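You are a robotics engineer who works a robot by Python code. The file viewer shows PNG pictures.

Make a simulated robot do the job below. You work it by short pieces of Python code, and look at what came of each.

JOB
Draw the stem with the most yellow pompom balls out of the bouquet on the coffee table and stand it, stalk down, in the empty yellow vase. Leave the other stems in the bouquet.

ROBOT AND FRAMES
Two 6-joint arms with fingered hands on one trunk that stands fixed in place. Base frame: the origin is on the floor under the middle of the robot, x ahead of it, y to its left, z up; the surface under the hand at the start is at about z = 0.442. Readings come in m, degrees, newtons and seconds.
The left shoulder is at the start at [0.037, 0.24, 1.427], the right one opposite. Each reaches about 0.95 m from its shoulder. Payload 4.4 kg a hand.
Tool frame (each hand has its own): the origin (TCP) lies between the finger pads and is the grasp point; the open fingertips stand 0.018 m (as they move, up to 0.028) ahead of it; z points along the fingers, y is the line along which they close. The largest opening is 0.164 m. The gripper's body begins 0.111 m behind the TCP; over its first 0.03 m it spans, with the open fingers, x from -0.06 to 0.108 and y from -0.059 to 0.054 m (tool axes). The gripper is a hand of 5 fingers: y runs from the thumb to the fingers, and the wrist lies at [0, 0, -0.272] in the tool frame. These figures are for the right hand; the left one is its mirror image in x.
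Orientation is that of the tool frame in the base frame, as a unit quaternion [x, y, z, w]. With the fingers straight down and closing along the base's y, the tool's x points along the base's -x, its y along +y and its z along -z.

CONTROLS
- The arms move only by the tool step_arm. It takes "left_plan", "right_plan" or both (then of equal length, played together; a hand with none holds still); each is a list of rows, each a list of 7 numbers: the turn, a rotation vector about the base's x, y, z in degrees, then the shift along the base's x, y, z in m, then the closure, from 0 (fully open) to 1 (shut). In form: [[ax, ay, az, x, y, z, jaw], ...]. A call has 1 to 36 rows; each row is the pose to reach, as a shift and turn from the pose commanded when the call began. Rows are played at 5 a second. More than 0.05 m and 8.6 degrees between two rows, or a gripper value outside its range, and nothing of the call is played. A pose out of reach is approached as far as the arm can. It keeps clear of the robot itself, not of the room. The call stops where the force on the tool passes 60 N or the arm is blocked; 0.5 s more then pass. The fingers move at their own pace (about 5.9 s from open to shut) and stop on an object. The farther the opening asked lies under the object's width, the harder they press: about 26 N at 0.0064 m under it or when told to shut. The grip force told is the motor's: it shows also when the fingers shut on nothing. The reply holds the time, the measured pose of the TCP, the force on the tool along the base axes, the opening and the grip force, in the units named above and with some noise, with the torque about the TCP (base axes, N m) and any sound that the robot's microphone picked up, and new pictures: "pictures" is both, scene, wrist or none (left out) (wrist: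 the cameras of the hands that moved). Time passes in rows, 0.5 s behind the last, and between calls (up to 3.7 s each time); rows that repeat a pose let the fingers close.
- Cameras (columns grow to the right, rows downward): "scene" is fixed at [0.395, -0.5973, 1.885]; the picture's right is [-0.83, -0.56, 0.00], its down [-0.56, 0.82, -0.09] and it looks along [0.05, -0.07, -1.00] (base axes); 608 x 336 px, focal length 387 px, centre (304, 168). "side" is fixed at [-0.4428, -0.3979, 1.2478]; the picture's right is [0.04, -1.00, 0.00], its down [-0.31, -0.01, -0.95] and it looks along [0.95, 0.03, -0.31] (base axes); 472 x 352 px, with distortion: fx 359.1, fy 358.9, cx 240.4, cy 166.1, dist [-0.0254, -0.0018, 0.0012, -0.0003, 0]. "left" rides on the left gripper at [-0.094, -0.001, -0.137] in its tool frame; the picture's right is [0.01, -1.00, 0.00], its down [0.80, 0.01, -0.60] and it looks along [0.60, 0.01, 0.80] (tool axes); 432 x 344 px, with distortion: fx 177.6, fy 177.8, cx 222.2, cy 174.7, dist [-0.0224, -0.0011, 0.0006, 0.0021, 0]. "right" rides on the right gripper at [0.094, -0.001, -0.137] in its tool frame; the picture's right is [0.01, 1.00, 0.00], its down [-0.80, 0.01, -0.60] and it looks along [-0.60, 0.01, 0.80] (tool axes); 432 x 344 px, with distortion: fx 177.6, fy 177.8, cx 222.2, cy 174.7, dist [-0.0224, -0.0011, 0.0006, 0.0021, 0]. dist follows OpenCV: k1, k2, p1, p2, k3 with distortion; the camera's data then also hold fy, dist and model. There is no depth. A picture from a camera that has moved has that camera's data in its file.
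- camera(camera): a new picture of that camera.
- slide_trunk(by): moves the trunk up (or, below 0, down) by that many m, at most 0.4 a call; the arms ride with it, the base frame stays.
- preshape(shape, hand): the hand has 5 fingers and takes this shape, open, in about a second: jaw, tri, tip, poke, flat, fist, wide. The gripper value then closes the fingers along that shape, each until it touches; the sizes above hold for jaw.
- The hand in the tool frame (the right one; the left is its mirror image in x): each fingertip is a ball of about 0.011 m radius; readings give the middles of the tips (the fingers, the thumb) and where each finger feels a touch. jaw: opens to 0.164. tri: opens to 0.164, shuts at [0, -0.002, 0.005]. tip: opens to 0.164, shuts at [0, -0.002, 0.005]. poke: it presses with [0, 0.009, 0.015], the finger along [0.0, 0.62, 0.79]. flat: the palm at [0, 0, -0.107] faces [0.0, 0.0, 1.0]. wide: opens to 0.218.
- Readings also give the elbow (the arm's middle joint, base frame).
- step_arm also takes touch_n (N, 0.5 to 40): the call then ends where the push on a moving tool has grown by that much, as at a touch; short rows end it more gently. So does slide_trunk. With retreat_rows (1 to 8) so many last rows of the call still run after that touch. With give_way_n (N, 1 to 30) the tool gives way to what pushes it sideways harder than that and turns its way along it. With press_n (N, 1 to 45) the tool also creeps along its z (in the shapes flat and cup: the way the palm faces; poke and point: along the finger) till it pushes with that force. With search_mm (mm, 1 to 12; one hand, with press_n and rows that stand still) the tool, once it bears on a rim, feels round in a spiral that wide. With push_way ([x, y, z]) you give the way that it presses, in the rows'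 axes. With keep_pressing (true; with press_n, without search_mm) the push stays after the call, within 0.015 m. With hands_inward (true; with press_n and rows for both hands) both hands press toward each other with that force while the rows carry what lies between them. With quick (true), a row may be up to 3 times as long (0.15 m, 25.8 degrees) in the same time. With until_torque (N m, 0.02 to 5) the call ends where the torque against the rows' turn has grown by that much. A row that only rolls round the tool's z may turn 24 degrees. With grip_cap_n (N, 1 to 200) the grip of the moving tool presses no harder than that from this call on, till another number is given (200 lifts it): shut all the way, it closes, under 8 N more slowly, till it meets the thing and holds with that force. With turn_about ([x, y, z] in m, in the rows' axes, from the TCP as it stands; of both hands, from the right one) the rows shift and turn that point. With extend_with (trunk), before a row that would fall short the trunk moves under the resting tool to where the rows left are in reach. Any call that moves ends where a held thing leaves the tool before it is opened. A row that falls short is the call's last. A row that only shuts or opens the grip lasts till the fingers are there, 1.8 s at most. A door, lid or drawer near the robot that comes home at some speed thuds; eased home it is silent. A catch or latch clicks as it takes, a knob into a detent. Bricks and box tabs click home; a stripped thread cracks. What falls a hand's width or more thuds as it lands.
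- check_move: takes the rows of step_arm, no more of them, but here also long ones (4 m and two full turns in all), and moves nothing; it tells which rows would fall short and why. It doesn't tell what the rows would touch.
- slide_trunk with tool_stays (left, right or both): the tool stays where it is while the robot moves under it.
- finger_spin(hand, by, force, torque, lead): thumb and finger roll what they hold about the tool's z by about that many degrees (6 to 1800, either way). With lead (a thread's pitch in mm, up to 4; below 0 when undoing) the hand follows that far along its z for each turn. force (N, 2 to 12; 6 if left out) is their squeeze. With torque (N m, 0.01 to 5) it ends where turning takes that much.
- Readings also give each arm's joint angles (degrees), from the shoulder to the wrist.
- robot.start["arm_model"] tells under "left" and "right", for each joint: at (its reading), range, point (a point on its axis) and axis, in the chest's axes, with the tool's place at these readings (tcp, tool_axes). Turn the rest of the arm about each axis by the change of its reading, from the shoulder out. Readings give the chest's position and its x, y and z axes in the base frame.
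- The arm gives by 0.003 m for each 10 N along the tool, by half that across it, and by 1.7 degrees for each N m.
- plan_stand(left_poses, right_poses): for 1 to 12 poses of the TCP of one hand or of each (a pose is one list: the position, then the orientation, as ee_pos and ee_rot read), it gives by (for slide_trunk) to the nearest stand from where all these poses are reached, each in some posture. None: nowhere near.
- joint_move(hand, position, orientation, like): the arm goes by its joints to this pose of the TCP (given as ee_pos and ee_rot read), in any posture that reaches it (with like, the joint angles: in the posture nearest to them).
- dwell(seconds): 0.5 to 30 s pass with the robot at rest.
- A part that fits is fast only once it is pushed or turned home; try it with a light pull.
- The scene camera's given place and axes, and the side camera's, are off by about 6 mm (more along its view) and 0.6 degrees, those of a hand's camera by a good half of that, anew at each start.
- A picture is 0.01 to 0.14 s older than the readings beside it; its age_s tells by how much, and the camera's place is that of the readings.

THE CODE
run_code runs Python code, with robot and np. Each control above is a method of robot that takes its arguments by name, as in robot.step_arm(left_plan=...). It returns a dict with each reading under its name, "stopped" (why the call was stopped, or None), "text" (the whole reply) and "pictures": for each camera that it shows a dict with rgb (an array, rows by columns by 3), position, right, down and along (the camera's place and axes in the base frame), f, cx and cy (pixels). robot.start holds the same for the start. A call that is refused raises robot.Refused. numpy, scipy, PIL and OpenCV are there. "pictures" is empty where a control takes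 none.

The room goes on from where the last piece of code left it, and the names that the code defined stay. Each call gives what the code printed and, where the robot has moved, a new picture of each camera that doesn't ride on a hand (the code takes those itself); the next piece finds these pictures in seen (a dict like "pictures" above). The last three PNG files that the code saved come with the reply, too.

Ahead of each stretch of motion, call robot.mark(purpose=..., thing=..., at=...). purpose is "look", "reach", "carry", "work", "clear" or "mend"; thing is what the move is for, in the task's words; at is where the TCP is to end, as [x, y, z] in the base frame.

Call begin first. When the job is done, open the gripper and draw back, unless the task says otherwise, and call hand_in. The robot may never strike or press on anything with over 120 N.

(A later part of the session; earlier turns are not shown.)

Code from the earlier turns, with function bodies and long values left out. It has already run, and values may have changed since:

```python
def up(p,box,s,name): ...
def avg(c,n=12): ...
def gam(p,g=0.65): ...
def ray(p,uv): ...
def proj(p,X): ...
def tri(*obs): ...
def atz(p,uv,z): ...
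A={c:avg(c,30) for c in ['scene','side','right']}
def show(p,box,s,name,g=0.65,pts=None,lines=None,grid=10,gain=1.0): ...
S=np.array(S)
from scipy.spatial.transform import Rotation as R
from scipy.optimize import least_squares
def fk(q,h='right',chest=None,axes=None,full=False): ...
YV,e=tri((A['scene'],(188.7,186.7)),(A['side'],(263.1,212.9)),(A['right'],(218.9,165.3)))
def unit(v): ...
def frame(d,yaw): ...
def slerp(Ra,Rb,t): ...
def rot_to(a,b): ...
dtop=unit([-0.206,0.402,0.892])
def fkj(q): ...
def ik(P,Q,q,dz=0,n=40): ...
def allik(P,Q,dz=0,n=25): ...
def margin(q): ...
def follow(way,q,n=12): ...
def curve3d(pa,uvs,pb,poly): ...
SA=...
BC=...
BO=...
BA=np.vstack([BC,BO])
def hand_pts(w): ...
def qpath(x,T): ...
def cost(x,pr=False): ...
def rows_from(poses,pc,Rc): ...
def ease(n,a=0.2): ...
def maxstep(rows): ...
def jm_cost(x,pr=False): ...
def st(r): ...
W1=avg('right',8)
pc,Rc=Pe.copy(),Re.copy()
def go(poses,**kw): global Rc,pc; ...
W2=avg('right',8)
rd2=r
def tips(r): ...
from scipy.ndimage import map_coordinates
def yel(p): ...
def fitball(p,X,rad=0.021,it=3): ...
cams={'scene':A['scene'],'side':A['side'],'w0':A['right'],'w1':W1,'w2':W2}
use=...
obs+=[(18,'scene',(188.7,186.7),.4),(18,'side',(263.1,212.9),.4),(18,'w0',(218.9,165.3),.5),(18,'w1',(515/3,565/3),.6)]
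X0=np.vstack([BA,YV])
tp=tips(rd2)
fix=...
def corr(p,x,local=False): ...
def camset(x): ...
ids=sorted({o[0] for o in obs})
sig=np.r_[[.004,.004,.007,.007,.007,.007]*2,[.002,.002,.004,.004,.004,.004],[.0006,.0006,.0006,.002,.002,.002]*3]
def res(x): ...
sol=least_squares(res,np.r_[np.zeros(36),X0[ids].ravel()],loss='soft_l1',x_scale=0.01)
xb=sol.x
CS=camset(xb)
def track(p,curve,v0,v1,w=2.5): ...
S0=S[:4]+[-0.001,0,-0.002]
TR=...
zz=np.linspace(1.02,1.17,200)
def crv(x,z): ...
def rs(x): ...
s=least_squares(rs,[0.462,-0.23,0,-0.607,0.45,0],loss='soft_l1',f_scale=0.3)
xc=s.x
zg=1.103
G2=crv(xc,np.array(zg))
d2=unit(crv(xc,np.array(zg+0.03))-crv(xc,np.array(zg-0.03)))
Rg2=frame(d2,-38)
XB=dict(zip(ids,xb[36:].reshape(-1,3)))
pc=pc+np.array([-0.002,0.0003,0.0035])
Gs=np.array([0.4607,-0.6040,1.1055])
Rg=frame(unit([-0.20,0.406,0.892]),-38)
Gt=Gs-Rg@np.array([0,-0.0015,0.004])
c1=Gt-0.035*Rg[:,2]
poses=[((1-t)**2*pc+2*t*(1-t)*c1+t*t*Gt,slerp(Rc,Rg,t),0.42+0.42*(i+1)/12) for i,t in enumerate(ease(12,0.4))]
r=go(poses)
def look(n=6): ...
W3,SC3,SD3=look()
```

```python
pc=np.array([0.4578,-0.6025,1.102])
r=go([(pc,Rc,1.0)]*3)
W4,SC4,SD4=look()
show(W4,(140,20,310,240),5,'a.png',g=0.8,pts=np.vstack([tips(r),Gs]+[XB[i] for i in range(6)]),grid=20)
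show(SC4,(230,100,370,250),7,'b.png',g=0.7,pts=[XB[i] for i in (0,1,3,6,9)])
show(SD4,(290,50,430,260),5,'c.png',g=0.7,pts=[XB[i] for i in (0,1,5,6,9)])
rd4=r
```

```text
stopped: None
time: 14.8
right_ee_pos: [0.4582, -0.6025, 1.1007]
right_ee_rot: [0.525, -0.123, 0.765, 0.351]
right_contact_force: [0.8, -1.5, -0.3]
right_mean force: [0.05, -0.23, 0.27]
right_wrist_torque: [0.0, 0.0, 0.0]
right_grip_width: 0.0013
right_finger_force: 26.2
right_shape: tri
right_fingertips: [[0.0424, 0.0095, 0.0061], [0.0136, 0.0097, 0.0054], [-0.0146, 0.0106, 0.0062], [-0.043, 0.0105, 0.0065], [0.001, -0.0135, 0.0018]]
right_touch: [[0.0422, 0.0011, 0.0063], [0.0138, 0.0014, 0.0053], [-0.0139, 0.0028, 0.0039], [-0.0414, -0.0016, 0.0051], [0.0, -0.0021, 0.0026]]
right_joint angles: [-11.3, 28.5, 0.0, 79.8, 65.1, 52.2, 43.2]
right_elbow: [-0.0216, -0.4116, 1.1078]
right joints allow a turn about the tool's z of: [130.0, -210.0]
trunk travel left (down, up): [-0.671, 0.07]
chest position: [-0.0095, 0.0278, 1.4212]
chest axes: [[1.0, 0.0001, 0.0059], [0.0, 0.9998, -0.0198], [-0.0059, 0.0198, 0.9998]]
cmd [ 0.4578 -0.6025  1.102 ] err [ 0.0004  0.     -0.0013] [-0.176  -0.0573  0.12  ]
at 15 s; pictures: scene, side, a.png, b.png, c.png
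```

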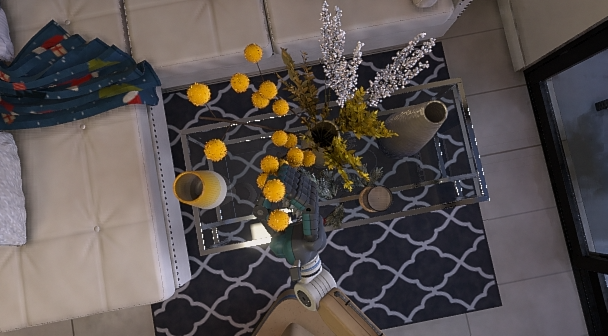

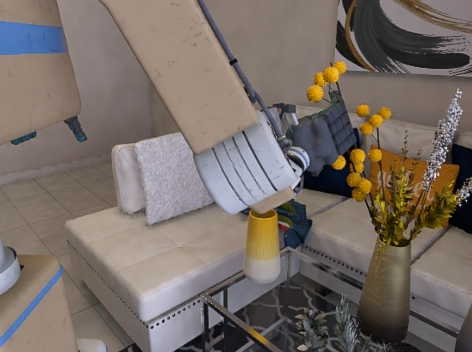

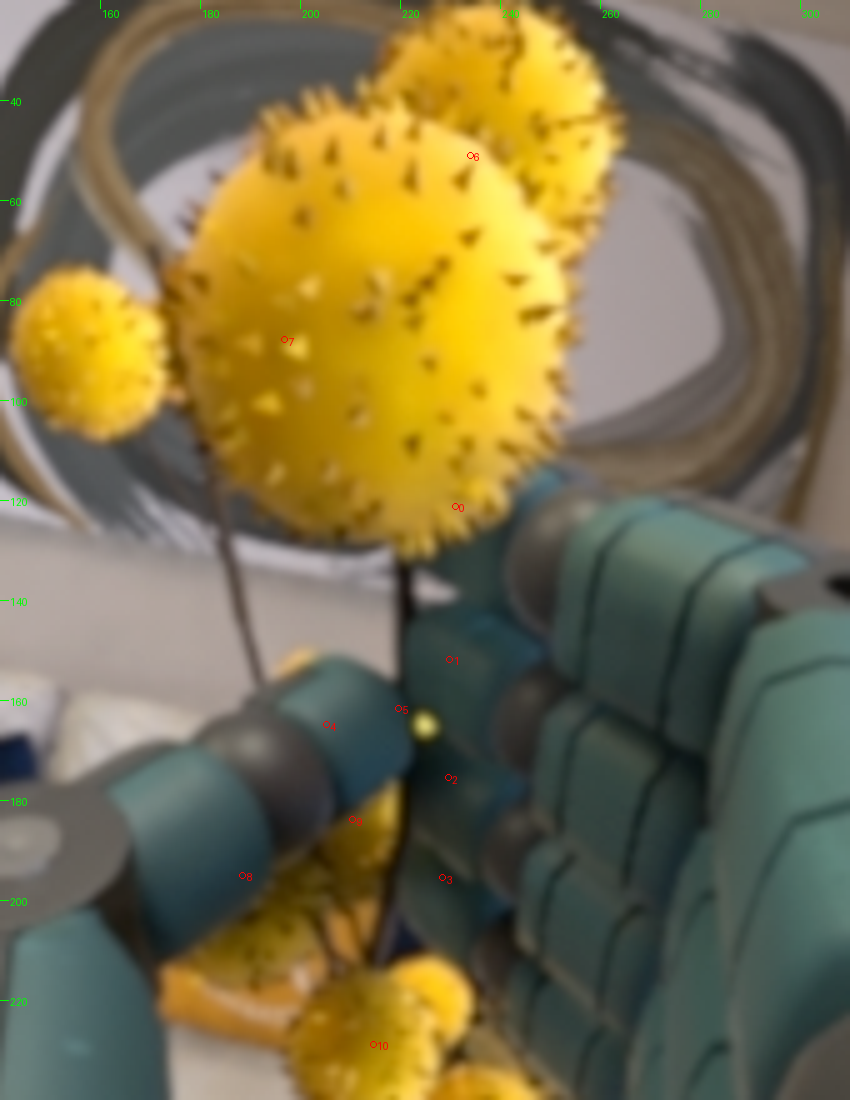

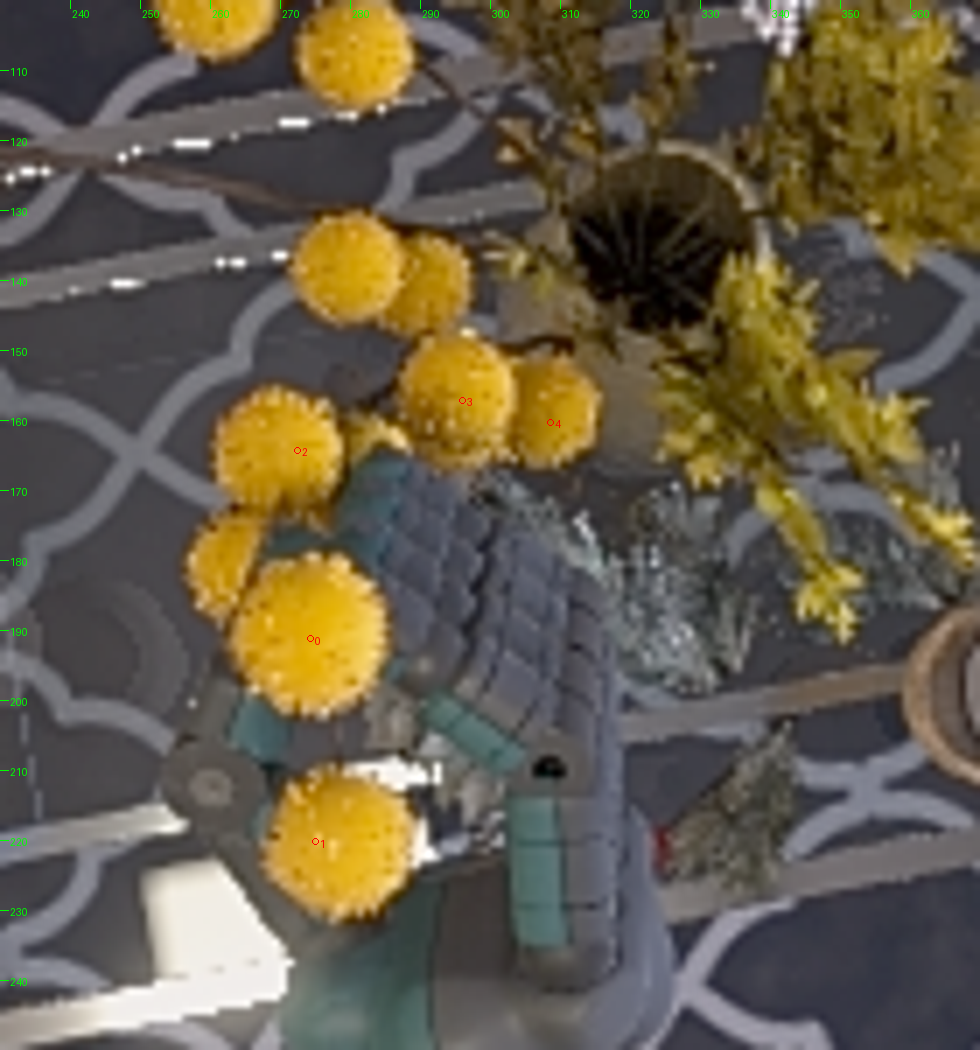

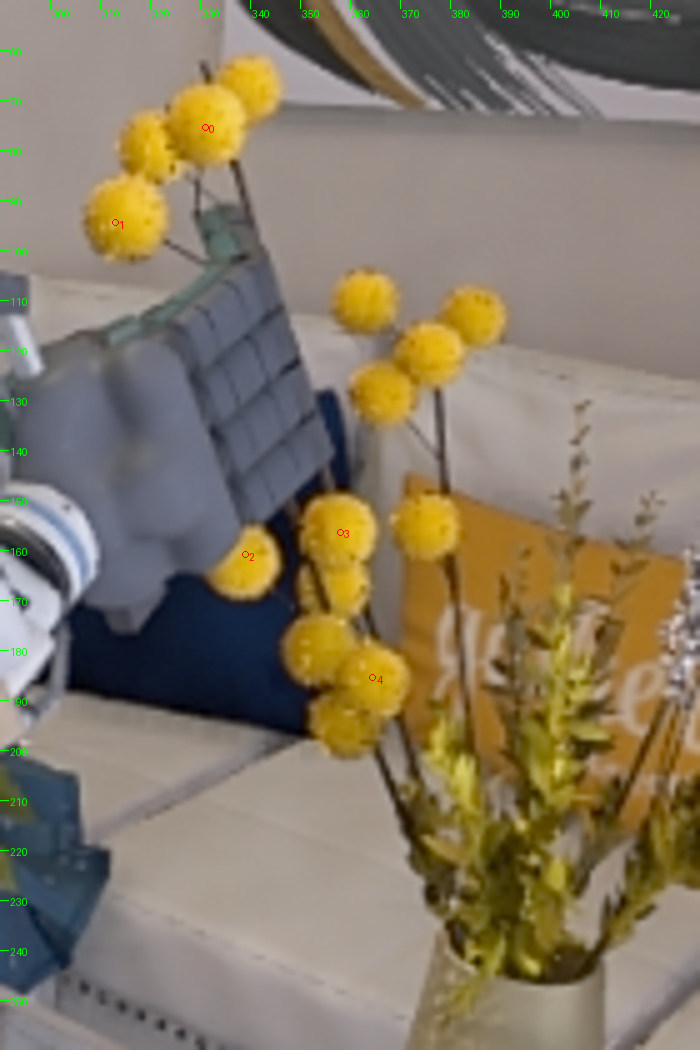

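```python
print(atz(CS['scene'],(314.5,143),0.7455))
dl=unit([0.05,0.28,0.96]);PG=pc.copy();RG=Rc.copy()
print(robot.check_move(right_plan=rows_from([(PG+dl*s,RG,1) for s in np.linspace(0.04,0.40,10)],pc,Rc))['text'])
robot.mark(purpose='carry',thing='stem with the most yellow pompom balls',at=(PG+0.36*dl).tolist())
r=go([(PG+dl*0.15*t,RG,1.0) for t in ease(13,0.3)])
W5,SC5,SD5=look()
show(W5,(100,0,360,260),3,'a.png',g=0.8,grid=20)
show(SC5,(180,20,440,290),4,'b.png',g=0.7)
show(SD5,(250,0,472,350),3,'c.png',g=0.7)
```

```text
[ 0.4633 -0.7585  0.7455]
every row is in reach
right fingertips at the last pose, as now bent (base frame): [[0.468, -0.484, 1.527], [0.474, -0.496, 1.501], [0.479, -0.507, 1.476], [0.485, -0.519, 1.45], [0.489, -0.483, 1.483]]
stopped: None
time: 17.9
right_ee_pos: [0.4661, -0.5619, 1.2439]
right_ee_rot: [0.525, -0.123, 0.765, 0.351]
right_contact_force: [0.0, -0.1, -0.8]
right_wrist_torque: [0.02, 0.0, 0.01]
right_grip_width: 0.0012
right_finger_force: 25.8
right_shape: tri
right_fingertips: [[0.0424, 0.0095, 0.0061], [0.0136, 0.0097, 0.0054], [-0.0146, 0.0106, 0.0062], [-0.043, 0.0105, 0.0065], [0.001, -0.0135, 0.0018]]
right_touch: [[0.0413, 0.0003, 0.0073], [0.0142, 0.001, 0.0053], [-0.0136, 0.0023, 0.0031], [-0.0407, -0.0009, 0.0045], [-0.0003, -0.0017, 0.0031]]
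right_joint angles: [-15.9, 36.8, 0.0, 109.4, 94.5, 49.5, 10.5]
right_elbow: [-0.0452, -0.4538, 1.1407]
right joints allow a turn about the tool's z of: [160.0, -180.0]
trunk travel left (down, up): [-0.671, 0.07]
chest position: [-0.0095, 0.0279, 1.4212]
chest axes: [[1.0, 0.0001, 0.0059], [0.0, 0.9998, -0.0198], [-0.0059, 0.0198, 0.9998]]
cmd [ 0.4653 -0.5606  1.2458] err [ 0.0008 -0.0013 -0.0019] [-0.176  -0.0573  0.12  ]
at 18 s; pictures: scene, side, a.png, b.png, c.png
```

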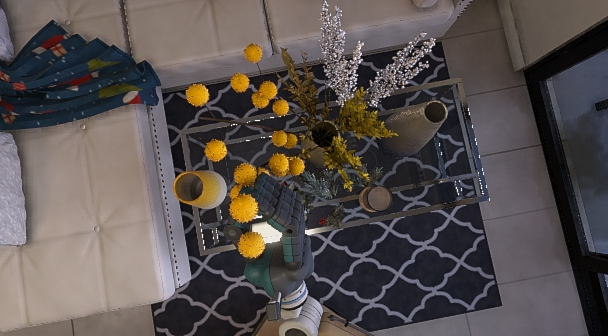

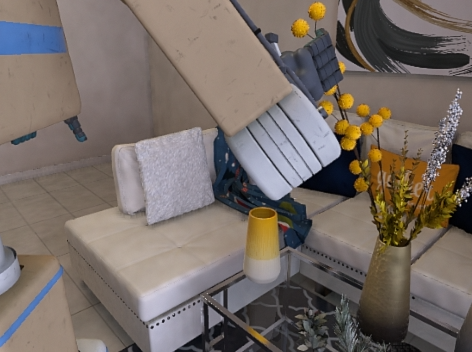

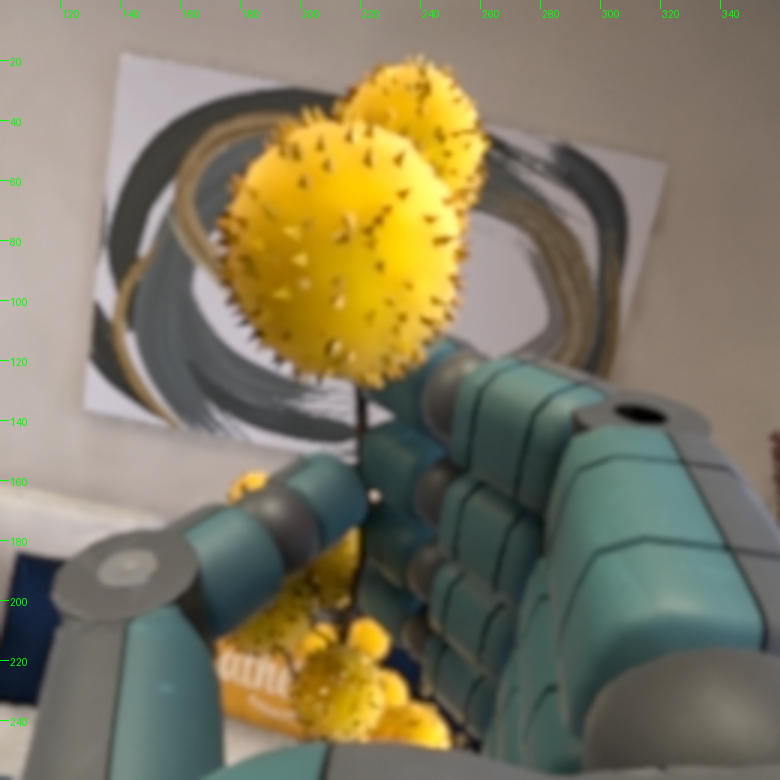

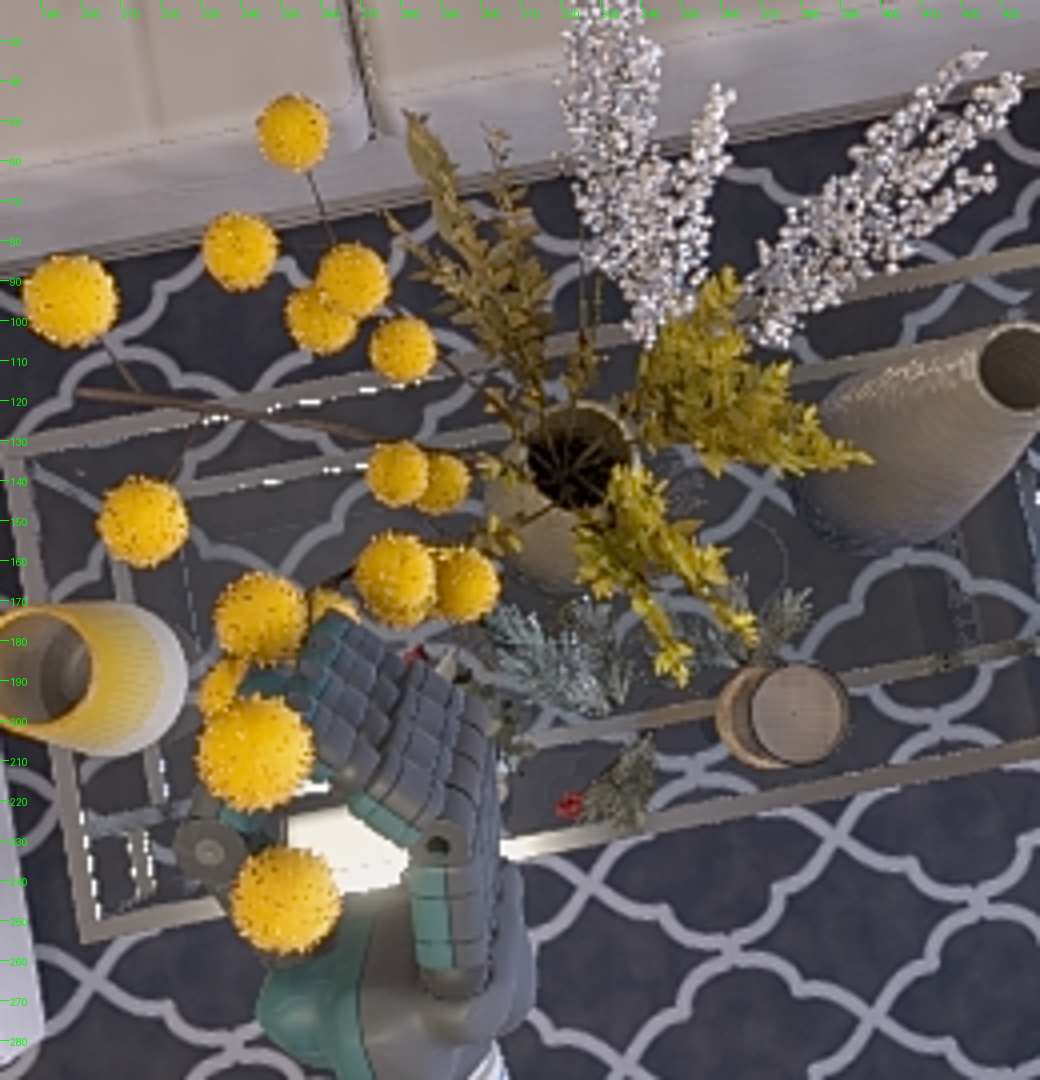

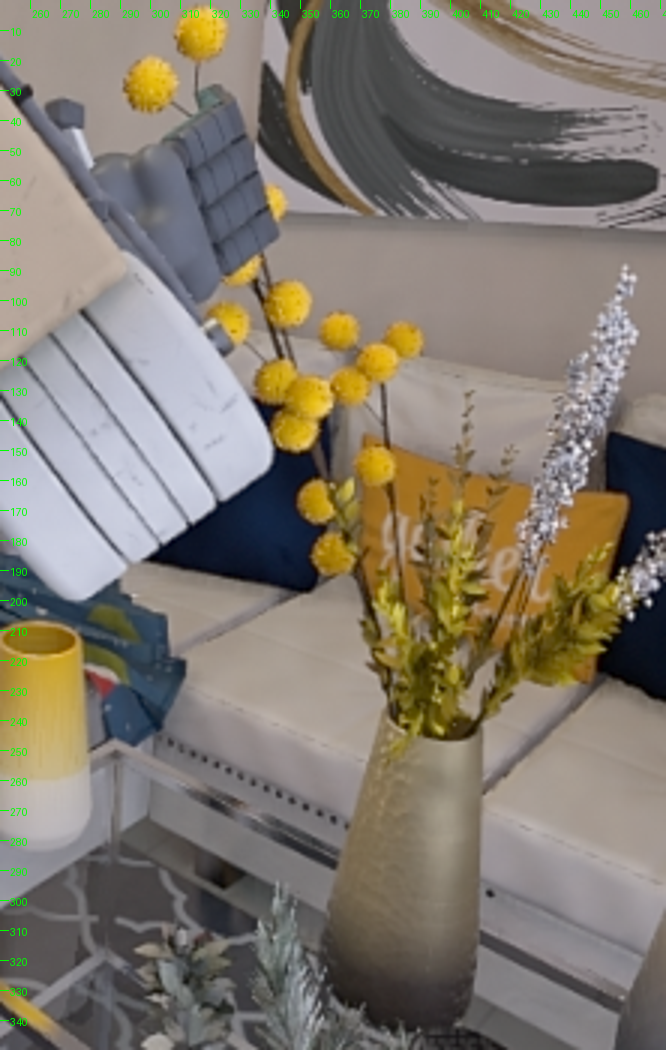

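```python
robot.mark(purpose='carry',thing='stem with the most yellow pompom balls',at=(PG+0.38*dl).tolist())
r=go([(PG+dl*(0.15+0.23*t),RG,1.0) for t in ease(15,0.3)]);rd6=r
W6,SC6,SD6=look(12)
show(W6,(100,0,360,260),3,'a.png',g=0.8,grid=20)
show(SC6,(180,80,380,290),5,'b.png',g=0.6)
show(SD6,(280,80,440,280),6,'c.png',g=0.7)
```

```text
stopped: None
time: 21.9
right_ee_pos: [0.4776, -0.4981, 1.4658]
right_ee_rot: [0.524, -0.124, 0.766, 0.353]
right_contact_force: [-0.7, 0.6, 0.3]
right_wrist_torque: [0.0, 0.01, 0.03]
right_grip_width: 0.0003
right_finger_force: 26.0
right_shape: tri
right_fingertips: [[0.0429, 0.0096, 0.0064], [0.0143, 0.0094, 0.0062], [-0.0141, 0.009, 0.0065], [-0.0425, 0.0092, 0.0061], [-0.0007, -0.0131, 0.0019]]
right_touch: [[0.0418, 0.0004, 0.0064], [0.0138, 0.0011, 0.0053], [-0.0142, 0.0013, 0.0036], [-0.0411, -0.0005, 0.0043], [0.0002, -0.003, 0.0027]]
right_joint angles: [-3.4, 62.9, 0.0, 136.1, 137.5, 73.9, -22.2]
right_elbow: [0.0334, -0.5556, 1.2578]
right joints allow a turn about the tool's z of: [200.0, -140.0]
trunk travel left (down, up): [-0.671, 0.07]
chest position: [-0.0089, 0.0276, 1.4212]
chest axes: [[1.0, 0.0001, 0.0055], [0.0, 0.9998, -0.0196], [-0.0055, 0.0196, 0.9998]]
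cmd [ 0.4768 -0.4962  1.4663] err [ 0.0008 -0.0019 -0.0005] [-0.2632 -0.2167 -0.0896]
at 22 s; pictures: scene, side, a.png, b.png, c.png
```

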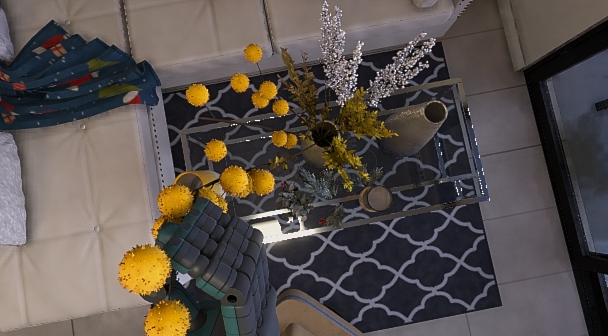

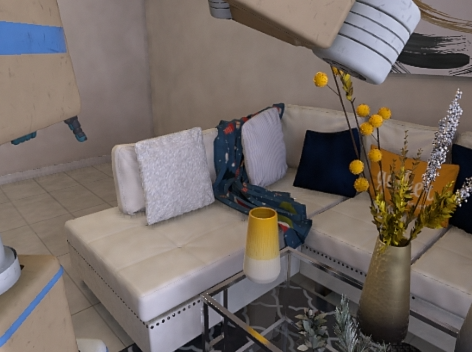

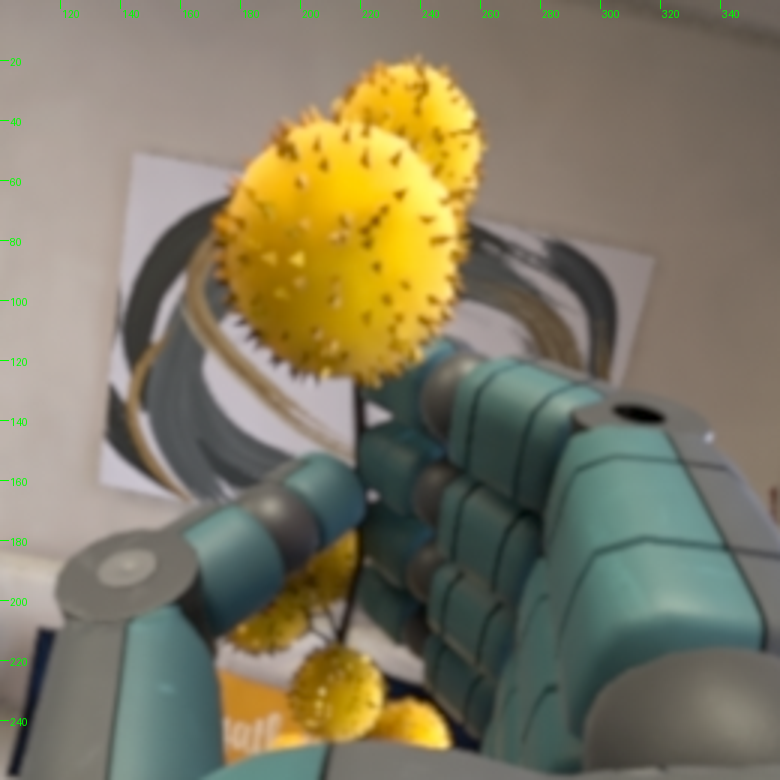

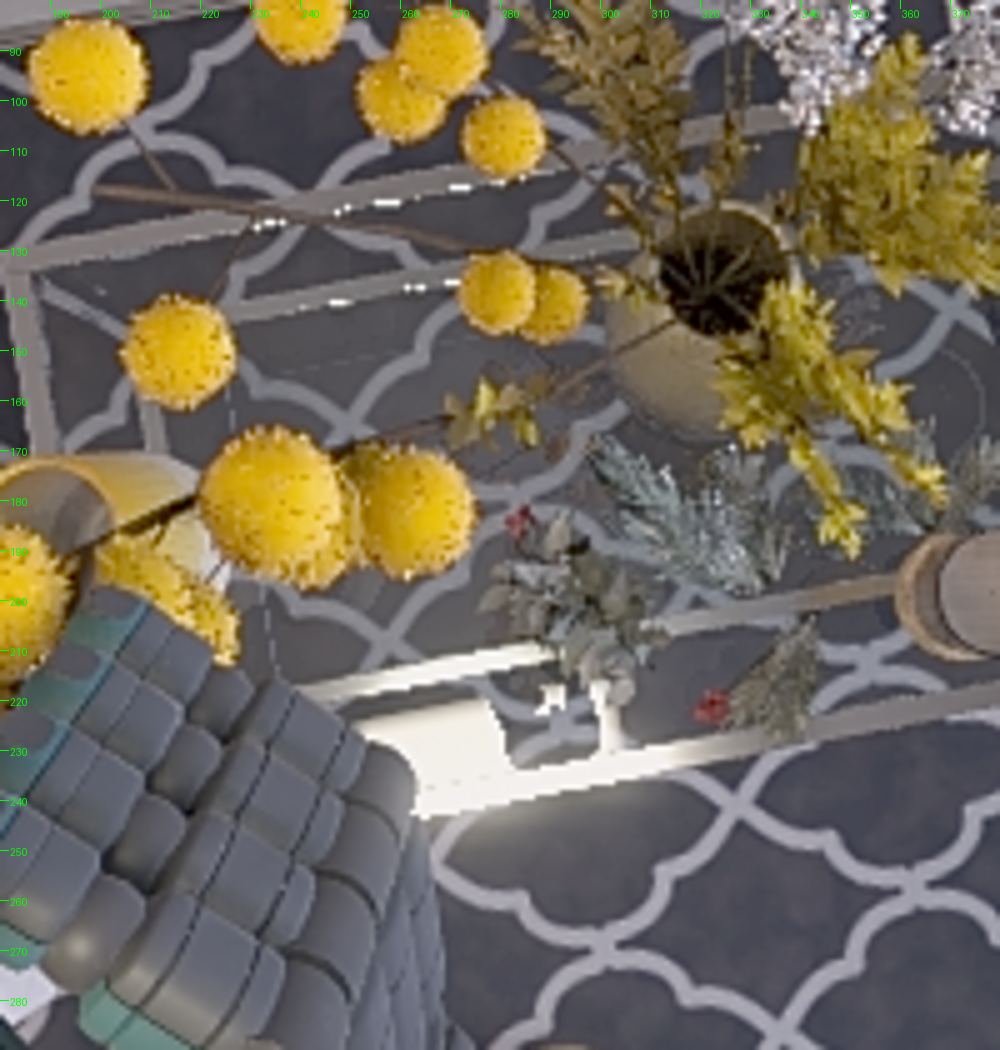

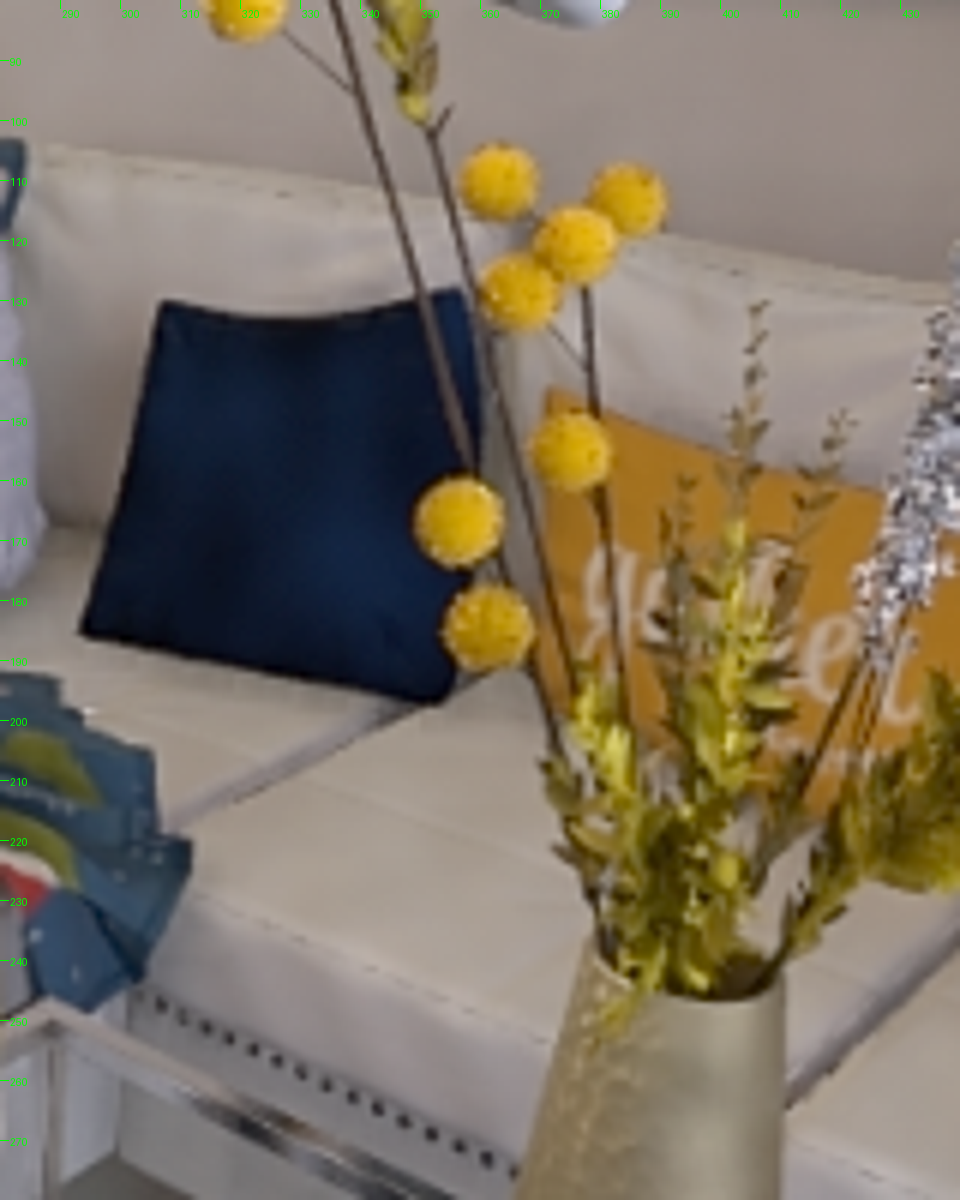

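```python
L=curve3d(SD6,[(352,102),(358.3,128),(366.6,160),(375.6,193)],SC6,[(270,167),(290,158.3),(302,151.3),(315,144)]);print(L)
show(SC6,(280,125,335,175),16,'a.png',g=0.5,pts=L)
show(SD6,(355,170,415,250),12,'b.png',g=0.6)
dlow=unit(L[0]-L[-1]);print(dlow)
E=L[-1]-dlow*(L[-1,2]-0.82)/dlow[2];print(E,proj(SC6,E),proj(SD6,E))
```

```text
[[ 0.4684 -0.6448  1.1261]
 [ 0.4652 -0.666   1.0611]
 [ 0.4618 -0.6949  0.9776]
 [ 0.4573 -0.727   0.8876]]
[0.044  0.3256 0.9445]
[ 0.4541 -0.7503  0.82  ] [[316.3687 143.2625]] [[381.6679 216.7265]]
at 22 s; pictures: a.png, b.png
```

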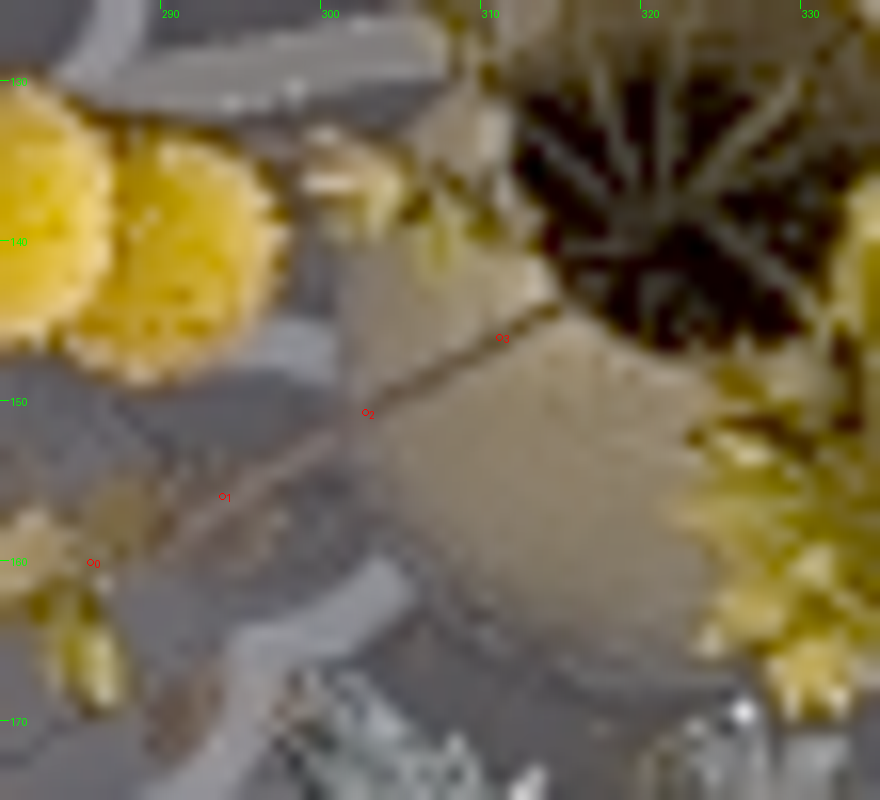

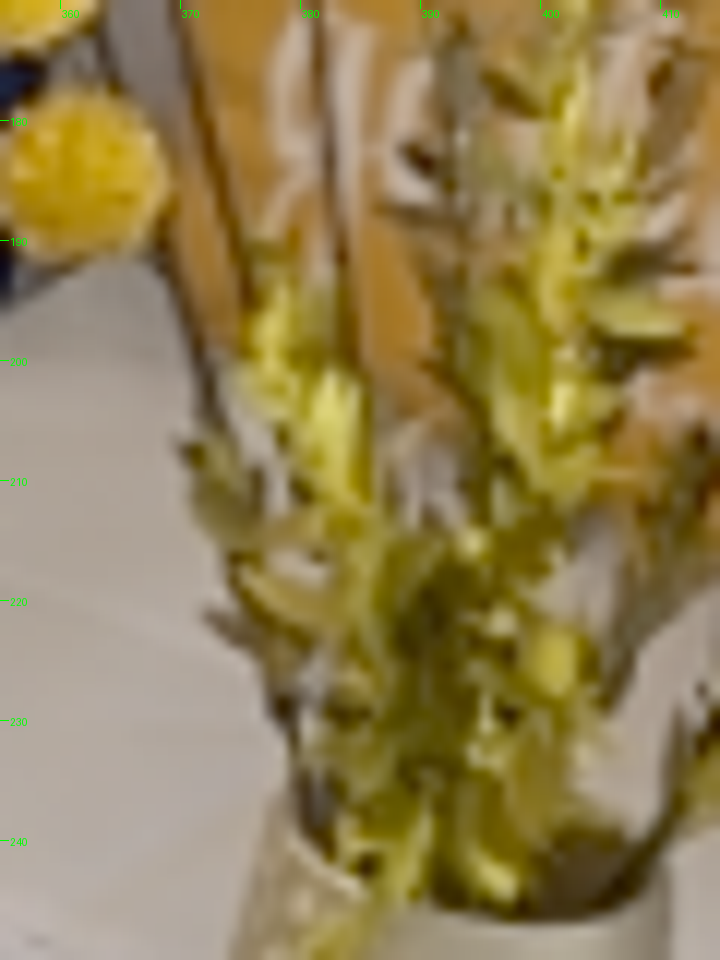

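```python
YV=XB[18].copy()
P6=pc.copy();R6=Rc.copy()
Et=R6.T@(E-P6);dt=R6.T@dlow
az=np.radians(105);hdir=np.array([np.cos(az),np.sin(az),0]);tilt=np.radians(11)
dins=np.sin(tilt)*hdir+np.array([0,0,np.cos(tilt)])
Ry=R.from_euler('z',18,degrees=True).as_matrix()@R6
Ri=rot_to(Ry@dt,dins)@Ry
Ei=YV+0.008*hdir+dins*0.055
c1=np.array([0.46,-0.47,0.83])
poses=[]
for t in ease(20,0.3):
    e=(1-t)**2*E+2*t*(1-t)*c1+t*t*Ei;Rr=slerp(R6,Ri,t);poses.append((e-Rr@Et,Rr,1.0))
OB=np.vstack([BO,BC[[7,10]],SA])
q=np.array(rd6['right_joint angles'])
for p,Rr,_ in poses[1::2]:
    s_=p+np.outer(np.linspace(0,1,50),Rr@Et);q,e=ik(p,Rr,q);print(p.round(3),np.linalg.norm(s_[:,None]-OB[None],axis=2).min().round(3),q.round(0))
rows=rows_from(poses,pc,Rc);print(maxstep(rows))
ck=robot.check_move(right_plan=rows+rows_from([(poses[-1][0]-0.32*dins,Ri,1)],pc,Rc))['text'];print(ck)
if ck.startswith('every row'):
    robot.mark(purpose='carry',thing='stem with the most yellow pompom balls',at=poses[-1][0].tolist())
    r=go(poses);rd7=r
    W7,SC7,SD7=look(12)
    ln=[pc+Rc@Et,pc+Rc@(Et+0.3*dt),YV]
    show(W7,(100,0,360,260),3,'a.png',g=0.8,grid=20)
    show(SC7,(110,150,240,290),7,'b.png',g=0.7,pts=ln)
    show(SD7,(200,80,310,240),6,'c.png',g=0.7,pts=ln)
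```

```text
[ 0.475 -0.485  1.468] 0.049 [ -2.  62.   0. 138. 139.  75. -25.]
[ 0.472 -0.453  1.471] 0.064 [  1.  52.   0. 142. 138.  72. -35.]
[ 0.472 -0.406  1.475] 0.091 [  6.  33.   0. 144. 136.  66. -53.]
[ 0.481 -0.358  1.476] 0.137 [ 10.  13.   0. 144. 136.  57. -69.]
[ 0.501 -0.321  1.474] 0.178 [ 13.  -2.   0. 143. 136.  48. -80.]
[ 0.53  -0.293  1.468] 0.201 [ 15.  -9.   0. 138. 135.  43. -81.]
[ 0.57  -0.275  1.459] 0.225 [ 18.  -8.   0. 132. 133.  41. -76.]
[ 0.611 -0.268  1.448] 0.246 [ 21.  -4.   0. 124. 132.  40. -67.]
[ 0.639 -0.267  1.441] 0.26 [ 23.  -1.   0. 119. 131.  39. -62.]
[ 0.649 -0.267  1.438] 0.265 [ 24.  -0.   0. 117. 130.  39. -60.]
(np.float64(1.4327699510578762), np.float64(0.025334764019355867), np.float64(1.4327699510578753))
right hand would fall short: row 5, 6, 7, 8, 9, 10, 12, 13, 14 (row 5: joint 3 at its end (1 is at the shoulder); short by 0.022 m and 1.0 degrees; another posture of the arm reaches the last pose; with extend_with the robot looks for a place from which the rows are in reach)
right fingertips at the last pose, as now bent (base frame): [[0.655, -0.329, 1.165], [0.663, -0.335, 1.138], [0.672, -0.34, 1.112], [0.681, -0.345, 1.085], [0.674, -0.315, 1.123]]
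at 22 s; pictures: scene, side
```

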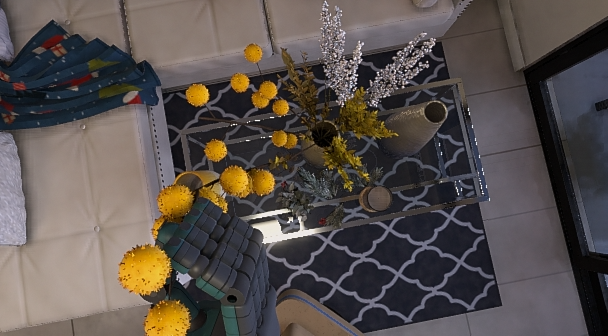

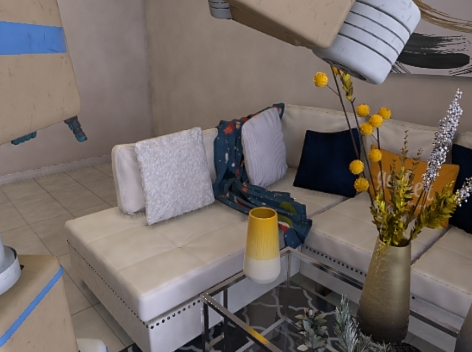

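```python
Pi=Ei-Ri@Et
c1=np.array([0.48,-0.53,0.81]);cp=np.array([0.575,-0.40,1.46])
poses=[]
for t in ease(20,0.3):
    e=(1-t)**2*E+2*t*(1-t)*c1+t*t*Ei;p=(1-t)**2*P6+2*t*(1-t)*cp+t*t*Pi;Rr=slerp(R6,Ri,t*t)
    if t<1-1e-9: Rr=rot_to(Rr@Et,e-p)@Rr
    poses.append((p,Rr,1.0))
q=np.array(rd6['right_joint angles'])
Bt=(BC[[0,1,2,3,4,5,6,8,9]]-PG)@RG;Bt=np.vstack([Bt,(np.array([0.46,-0.685,0.885])-PG)@RG])
for p,Rr,_ in poses[1::2]:
    s_=p+np.outer(np.linspace(0,1,50),Rr@Et);q,e=ik(p,Rr,q);print(p.round(3),s_[-1].round(3),np.linalg.norm(s_[:,None]-OB[None],axis=2).min().round(3),np.linalg.norm((p+Bt@Rr.T)[:,None]-OB[None],axis=2).min().round(3),q.round(0))
rows=rows_from(poses,pc,Rc);print(maxstep(rows))
ck=robot.check_move(right_plan=rows+rows_from([(poses[-1][0]-0.32*dins,Ri,1)],pc,Rc))['text'];print(ck)
```

```text
[ 0.481 -0.492  1.466] [ 0.455 -0.741  0.818] 0.047 0.127 [ -1.  61.   0. 137. 139.  74. -25.]
[ 0.495 -0.478  1.465] [ 0.461 -0.712  0.812] 0.055 0.12 [  4.  53.   0. 136. 139.  72. -34.]
[ 0.518 -0.453  1.463] [ 0.473 -0.665  0.802] 0.071 0.116 [ 10.  41.   0. 135. 139.  69. -45.]
[ 0.544 -0.423  1.46 ] [ 0.496 -0.611  0.793] 0.099 0.127 [ 16.  29.   0. 132. 137.  66. -54.]
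[ 0.569 -0.391  1.456] [ 0.528 -0.562  0.784] 0.122 0.151 [ 19.  19.   0. 129. 135.  61. -59.]
[ 0.593 -0.357  1.452] [ 0.567 -0.516  0.776] 0.156 0.182 [ 22.  12.   0. 126. 133.  56. -61.]
[ 0.616 -0.322  1.447] [ 0.615 -0.475  0.769] 0.197 0.215 [ 23.   6.   0. 123. 132.  50. -61.]
[ 0.635 -0.292  1.442] [ 0.66  -0.444  0.764] 0.234 0.248 [ 23.   2.   0. 120. 131.  44. -61.]
[ 0.646 -0.273  1.439] [ 0.69  -0.426  0.763] 0.257 0.268 [ 24.   0.   0. 118. 130.  40. -60.]
[ 0.649 -0.267  1.438] [ 0.7   -0.42   0.762] 0.265 0.275 [ 24.  -0.   0. 117. 130.  39. -60.]
(np.float64(2.221826442397379), np.float64(0.021227540739839314), np.float64(2.2245766080181752))
every row is in reach
right fingertips at the last pose, as now bent (base frame): [[0.655, -0.329, 1.165], [0.663, -0.335, 1.138], [0.672, -0.34, 1.112], [0.681, -0.345, 1.085], [0.674, -0.315, 1.123]]
at 22 s; pictures: scene, side
```

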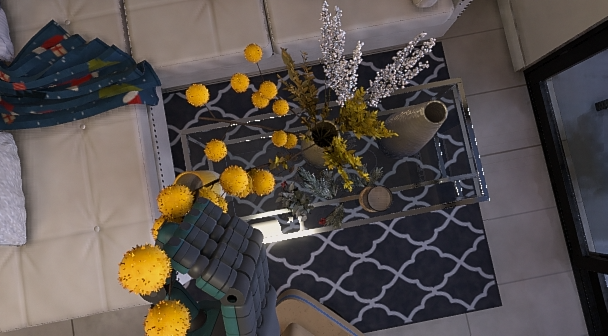

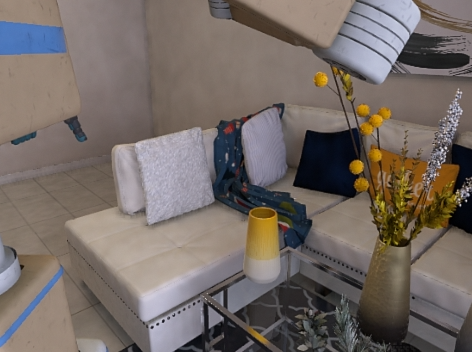

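```python
robot.mark(purpose='carry',thing='stem with the most yellow pompom balls',at=poses[-1][0].tolist())
r=go(poses);rd7=r
W7,SC7,SD7=look(12)
ln=[pc+Rc@Et,pc+Rc@(Et+0.3*dt),YV]
show(W7,(100,0,360,260),3,'a.png',g=0.8,grid=20)
show(SC7,(110,150,240,290),7,'b.png',g=0.7,pts=ln)
show(SD7,(200,80,310,240),6,'c.png',g=0.7,pts=ln)
```

```text
stopped: None
time: 26.4
right_ee_pos: [0.65, -0.2673, 1.4365]
right_ee_rot: [0.56, -0.098, 0.801, 0.186]
right_contact_force: [0.0, -0.1, -1.1]
right_wrist_torque: [-0.01, 0.05, -0.02]
right_grip_width: 0.0007
right_finger_force: 26.1
right_shape: tri
right_fingertips: [[0.0429, 0.0096, 0.0064], [0.0143, 0.0094, 0.0062], [-0.0141, 0.009, 0.0065], [-0.0425, 0.0092, 0.0061], [-0.0004, -0.0144, 0.0025]]
right_touch: [[0.0425, -0.0011, 0.0075], [0.0137, 0.0, 0.0051], [-0.0142, 0.0011, 0.0022], [-0.0407, -0.0009, 0.0053], [0.0005, -0.0034, 0.0033]]
right_joint angles: [23.0, -0.2, 0.0, 117.6, 130.0, 38.5, -59.2]
right_elbow: [0.1884, -0.2262, 1.1054]
right joints allow a turn about the tool's z of: [230.0, -100.0]
trunk travel left (down, up): [-0.671, 0.07]
chest position: [-0.0069, 0.0303, 1.42]
chest axes: [[1.0, 0.0001, 0.0043], [0.0, 0.9998, -0.0218], [-0.0043, 0.0218, 0.9998]]
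cmd [ 0.6494 -0.2672  1.4381] err [ 0.0006 -0.0001 -0.0016] [ 0.2242  0.1962 -0.1215]
at 26 s; pictures: scene, side, a.png, b.png, c.png
```

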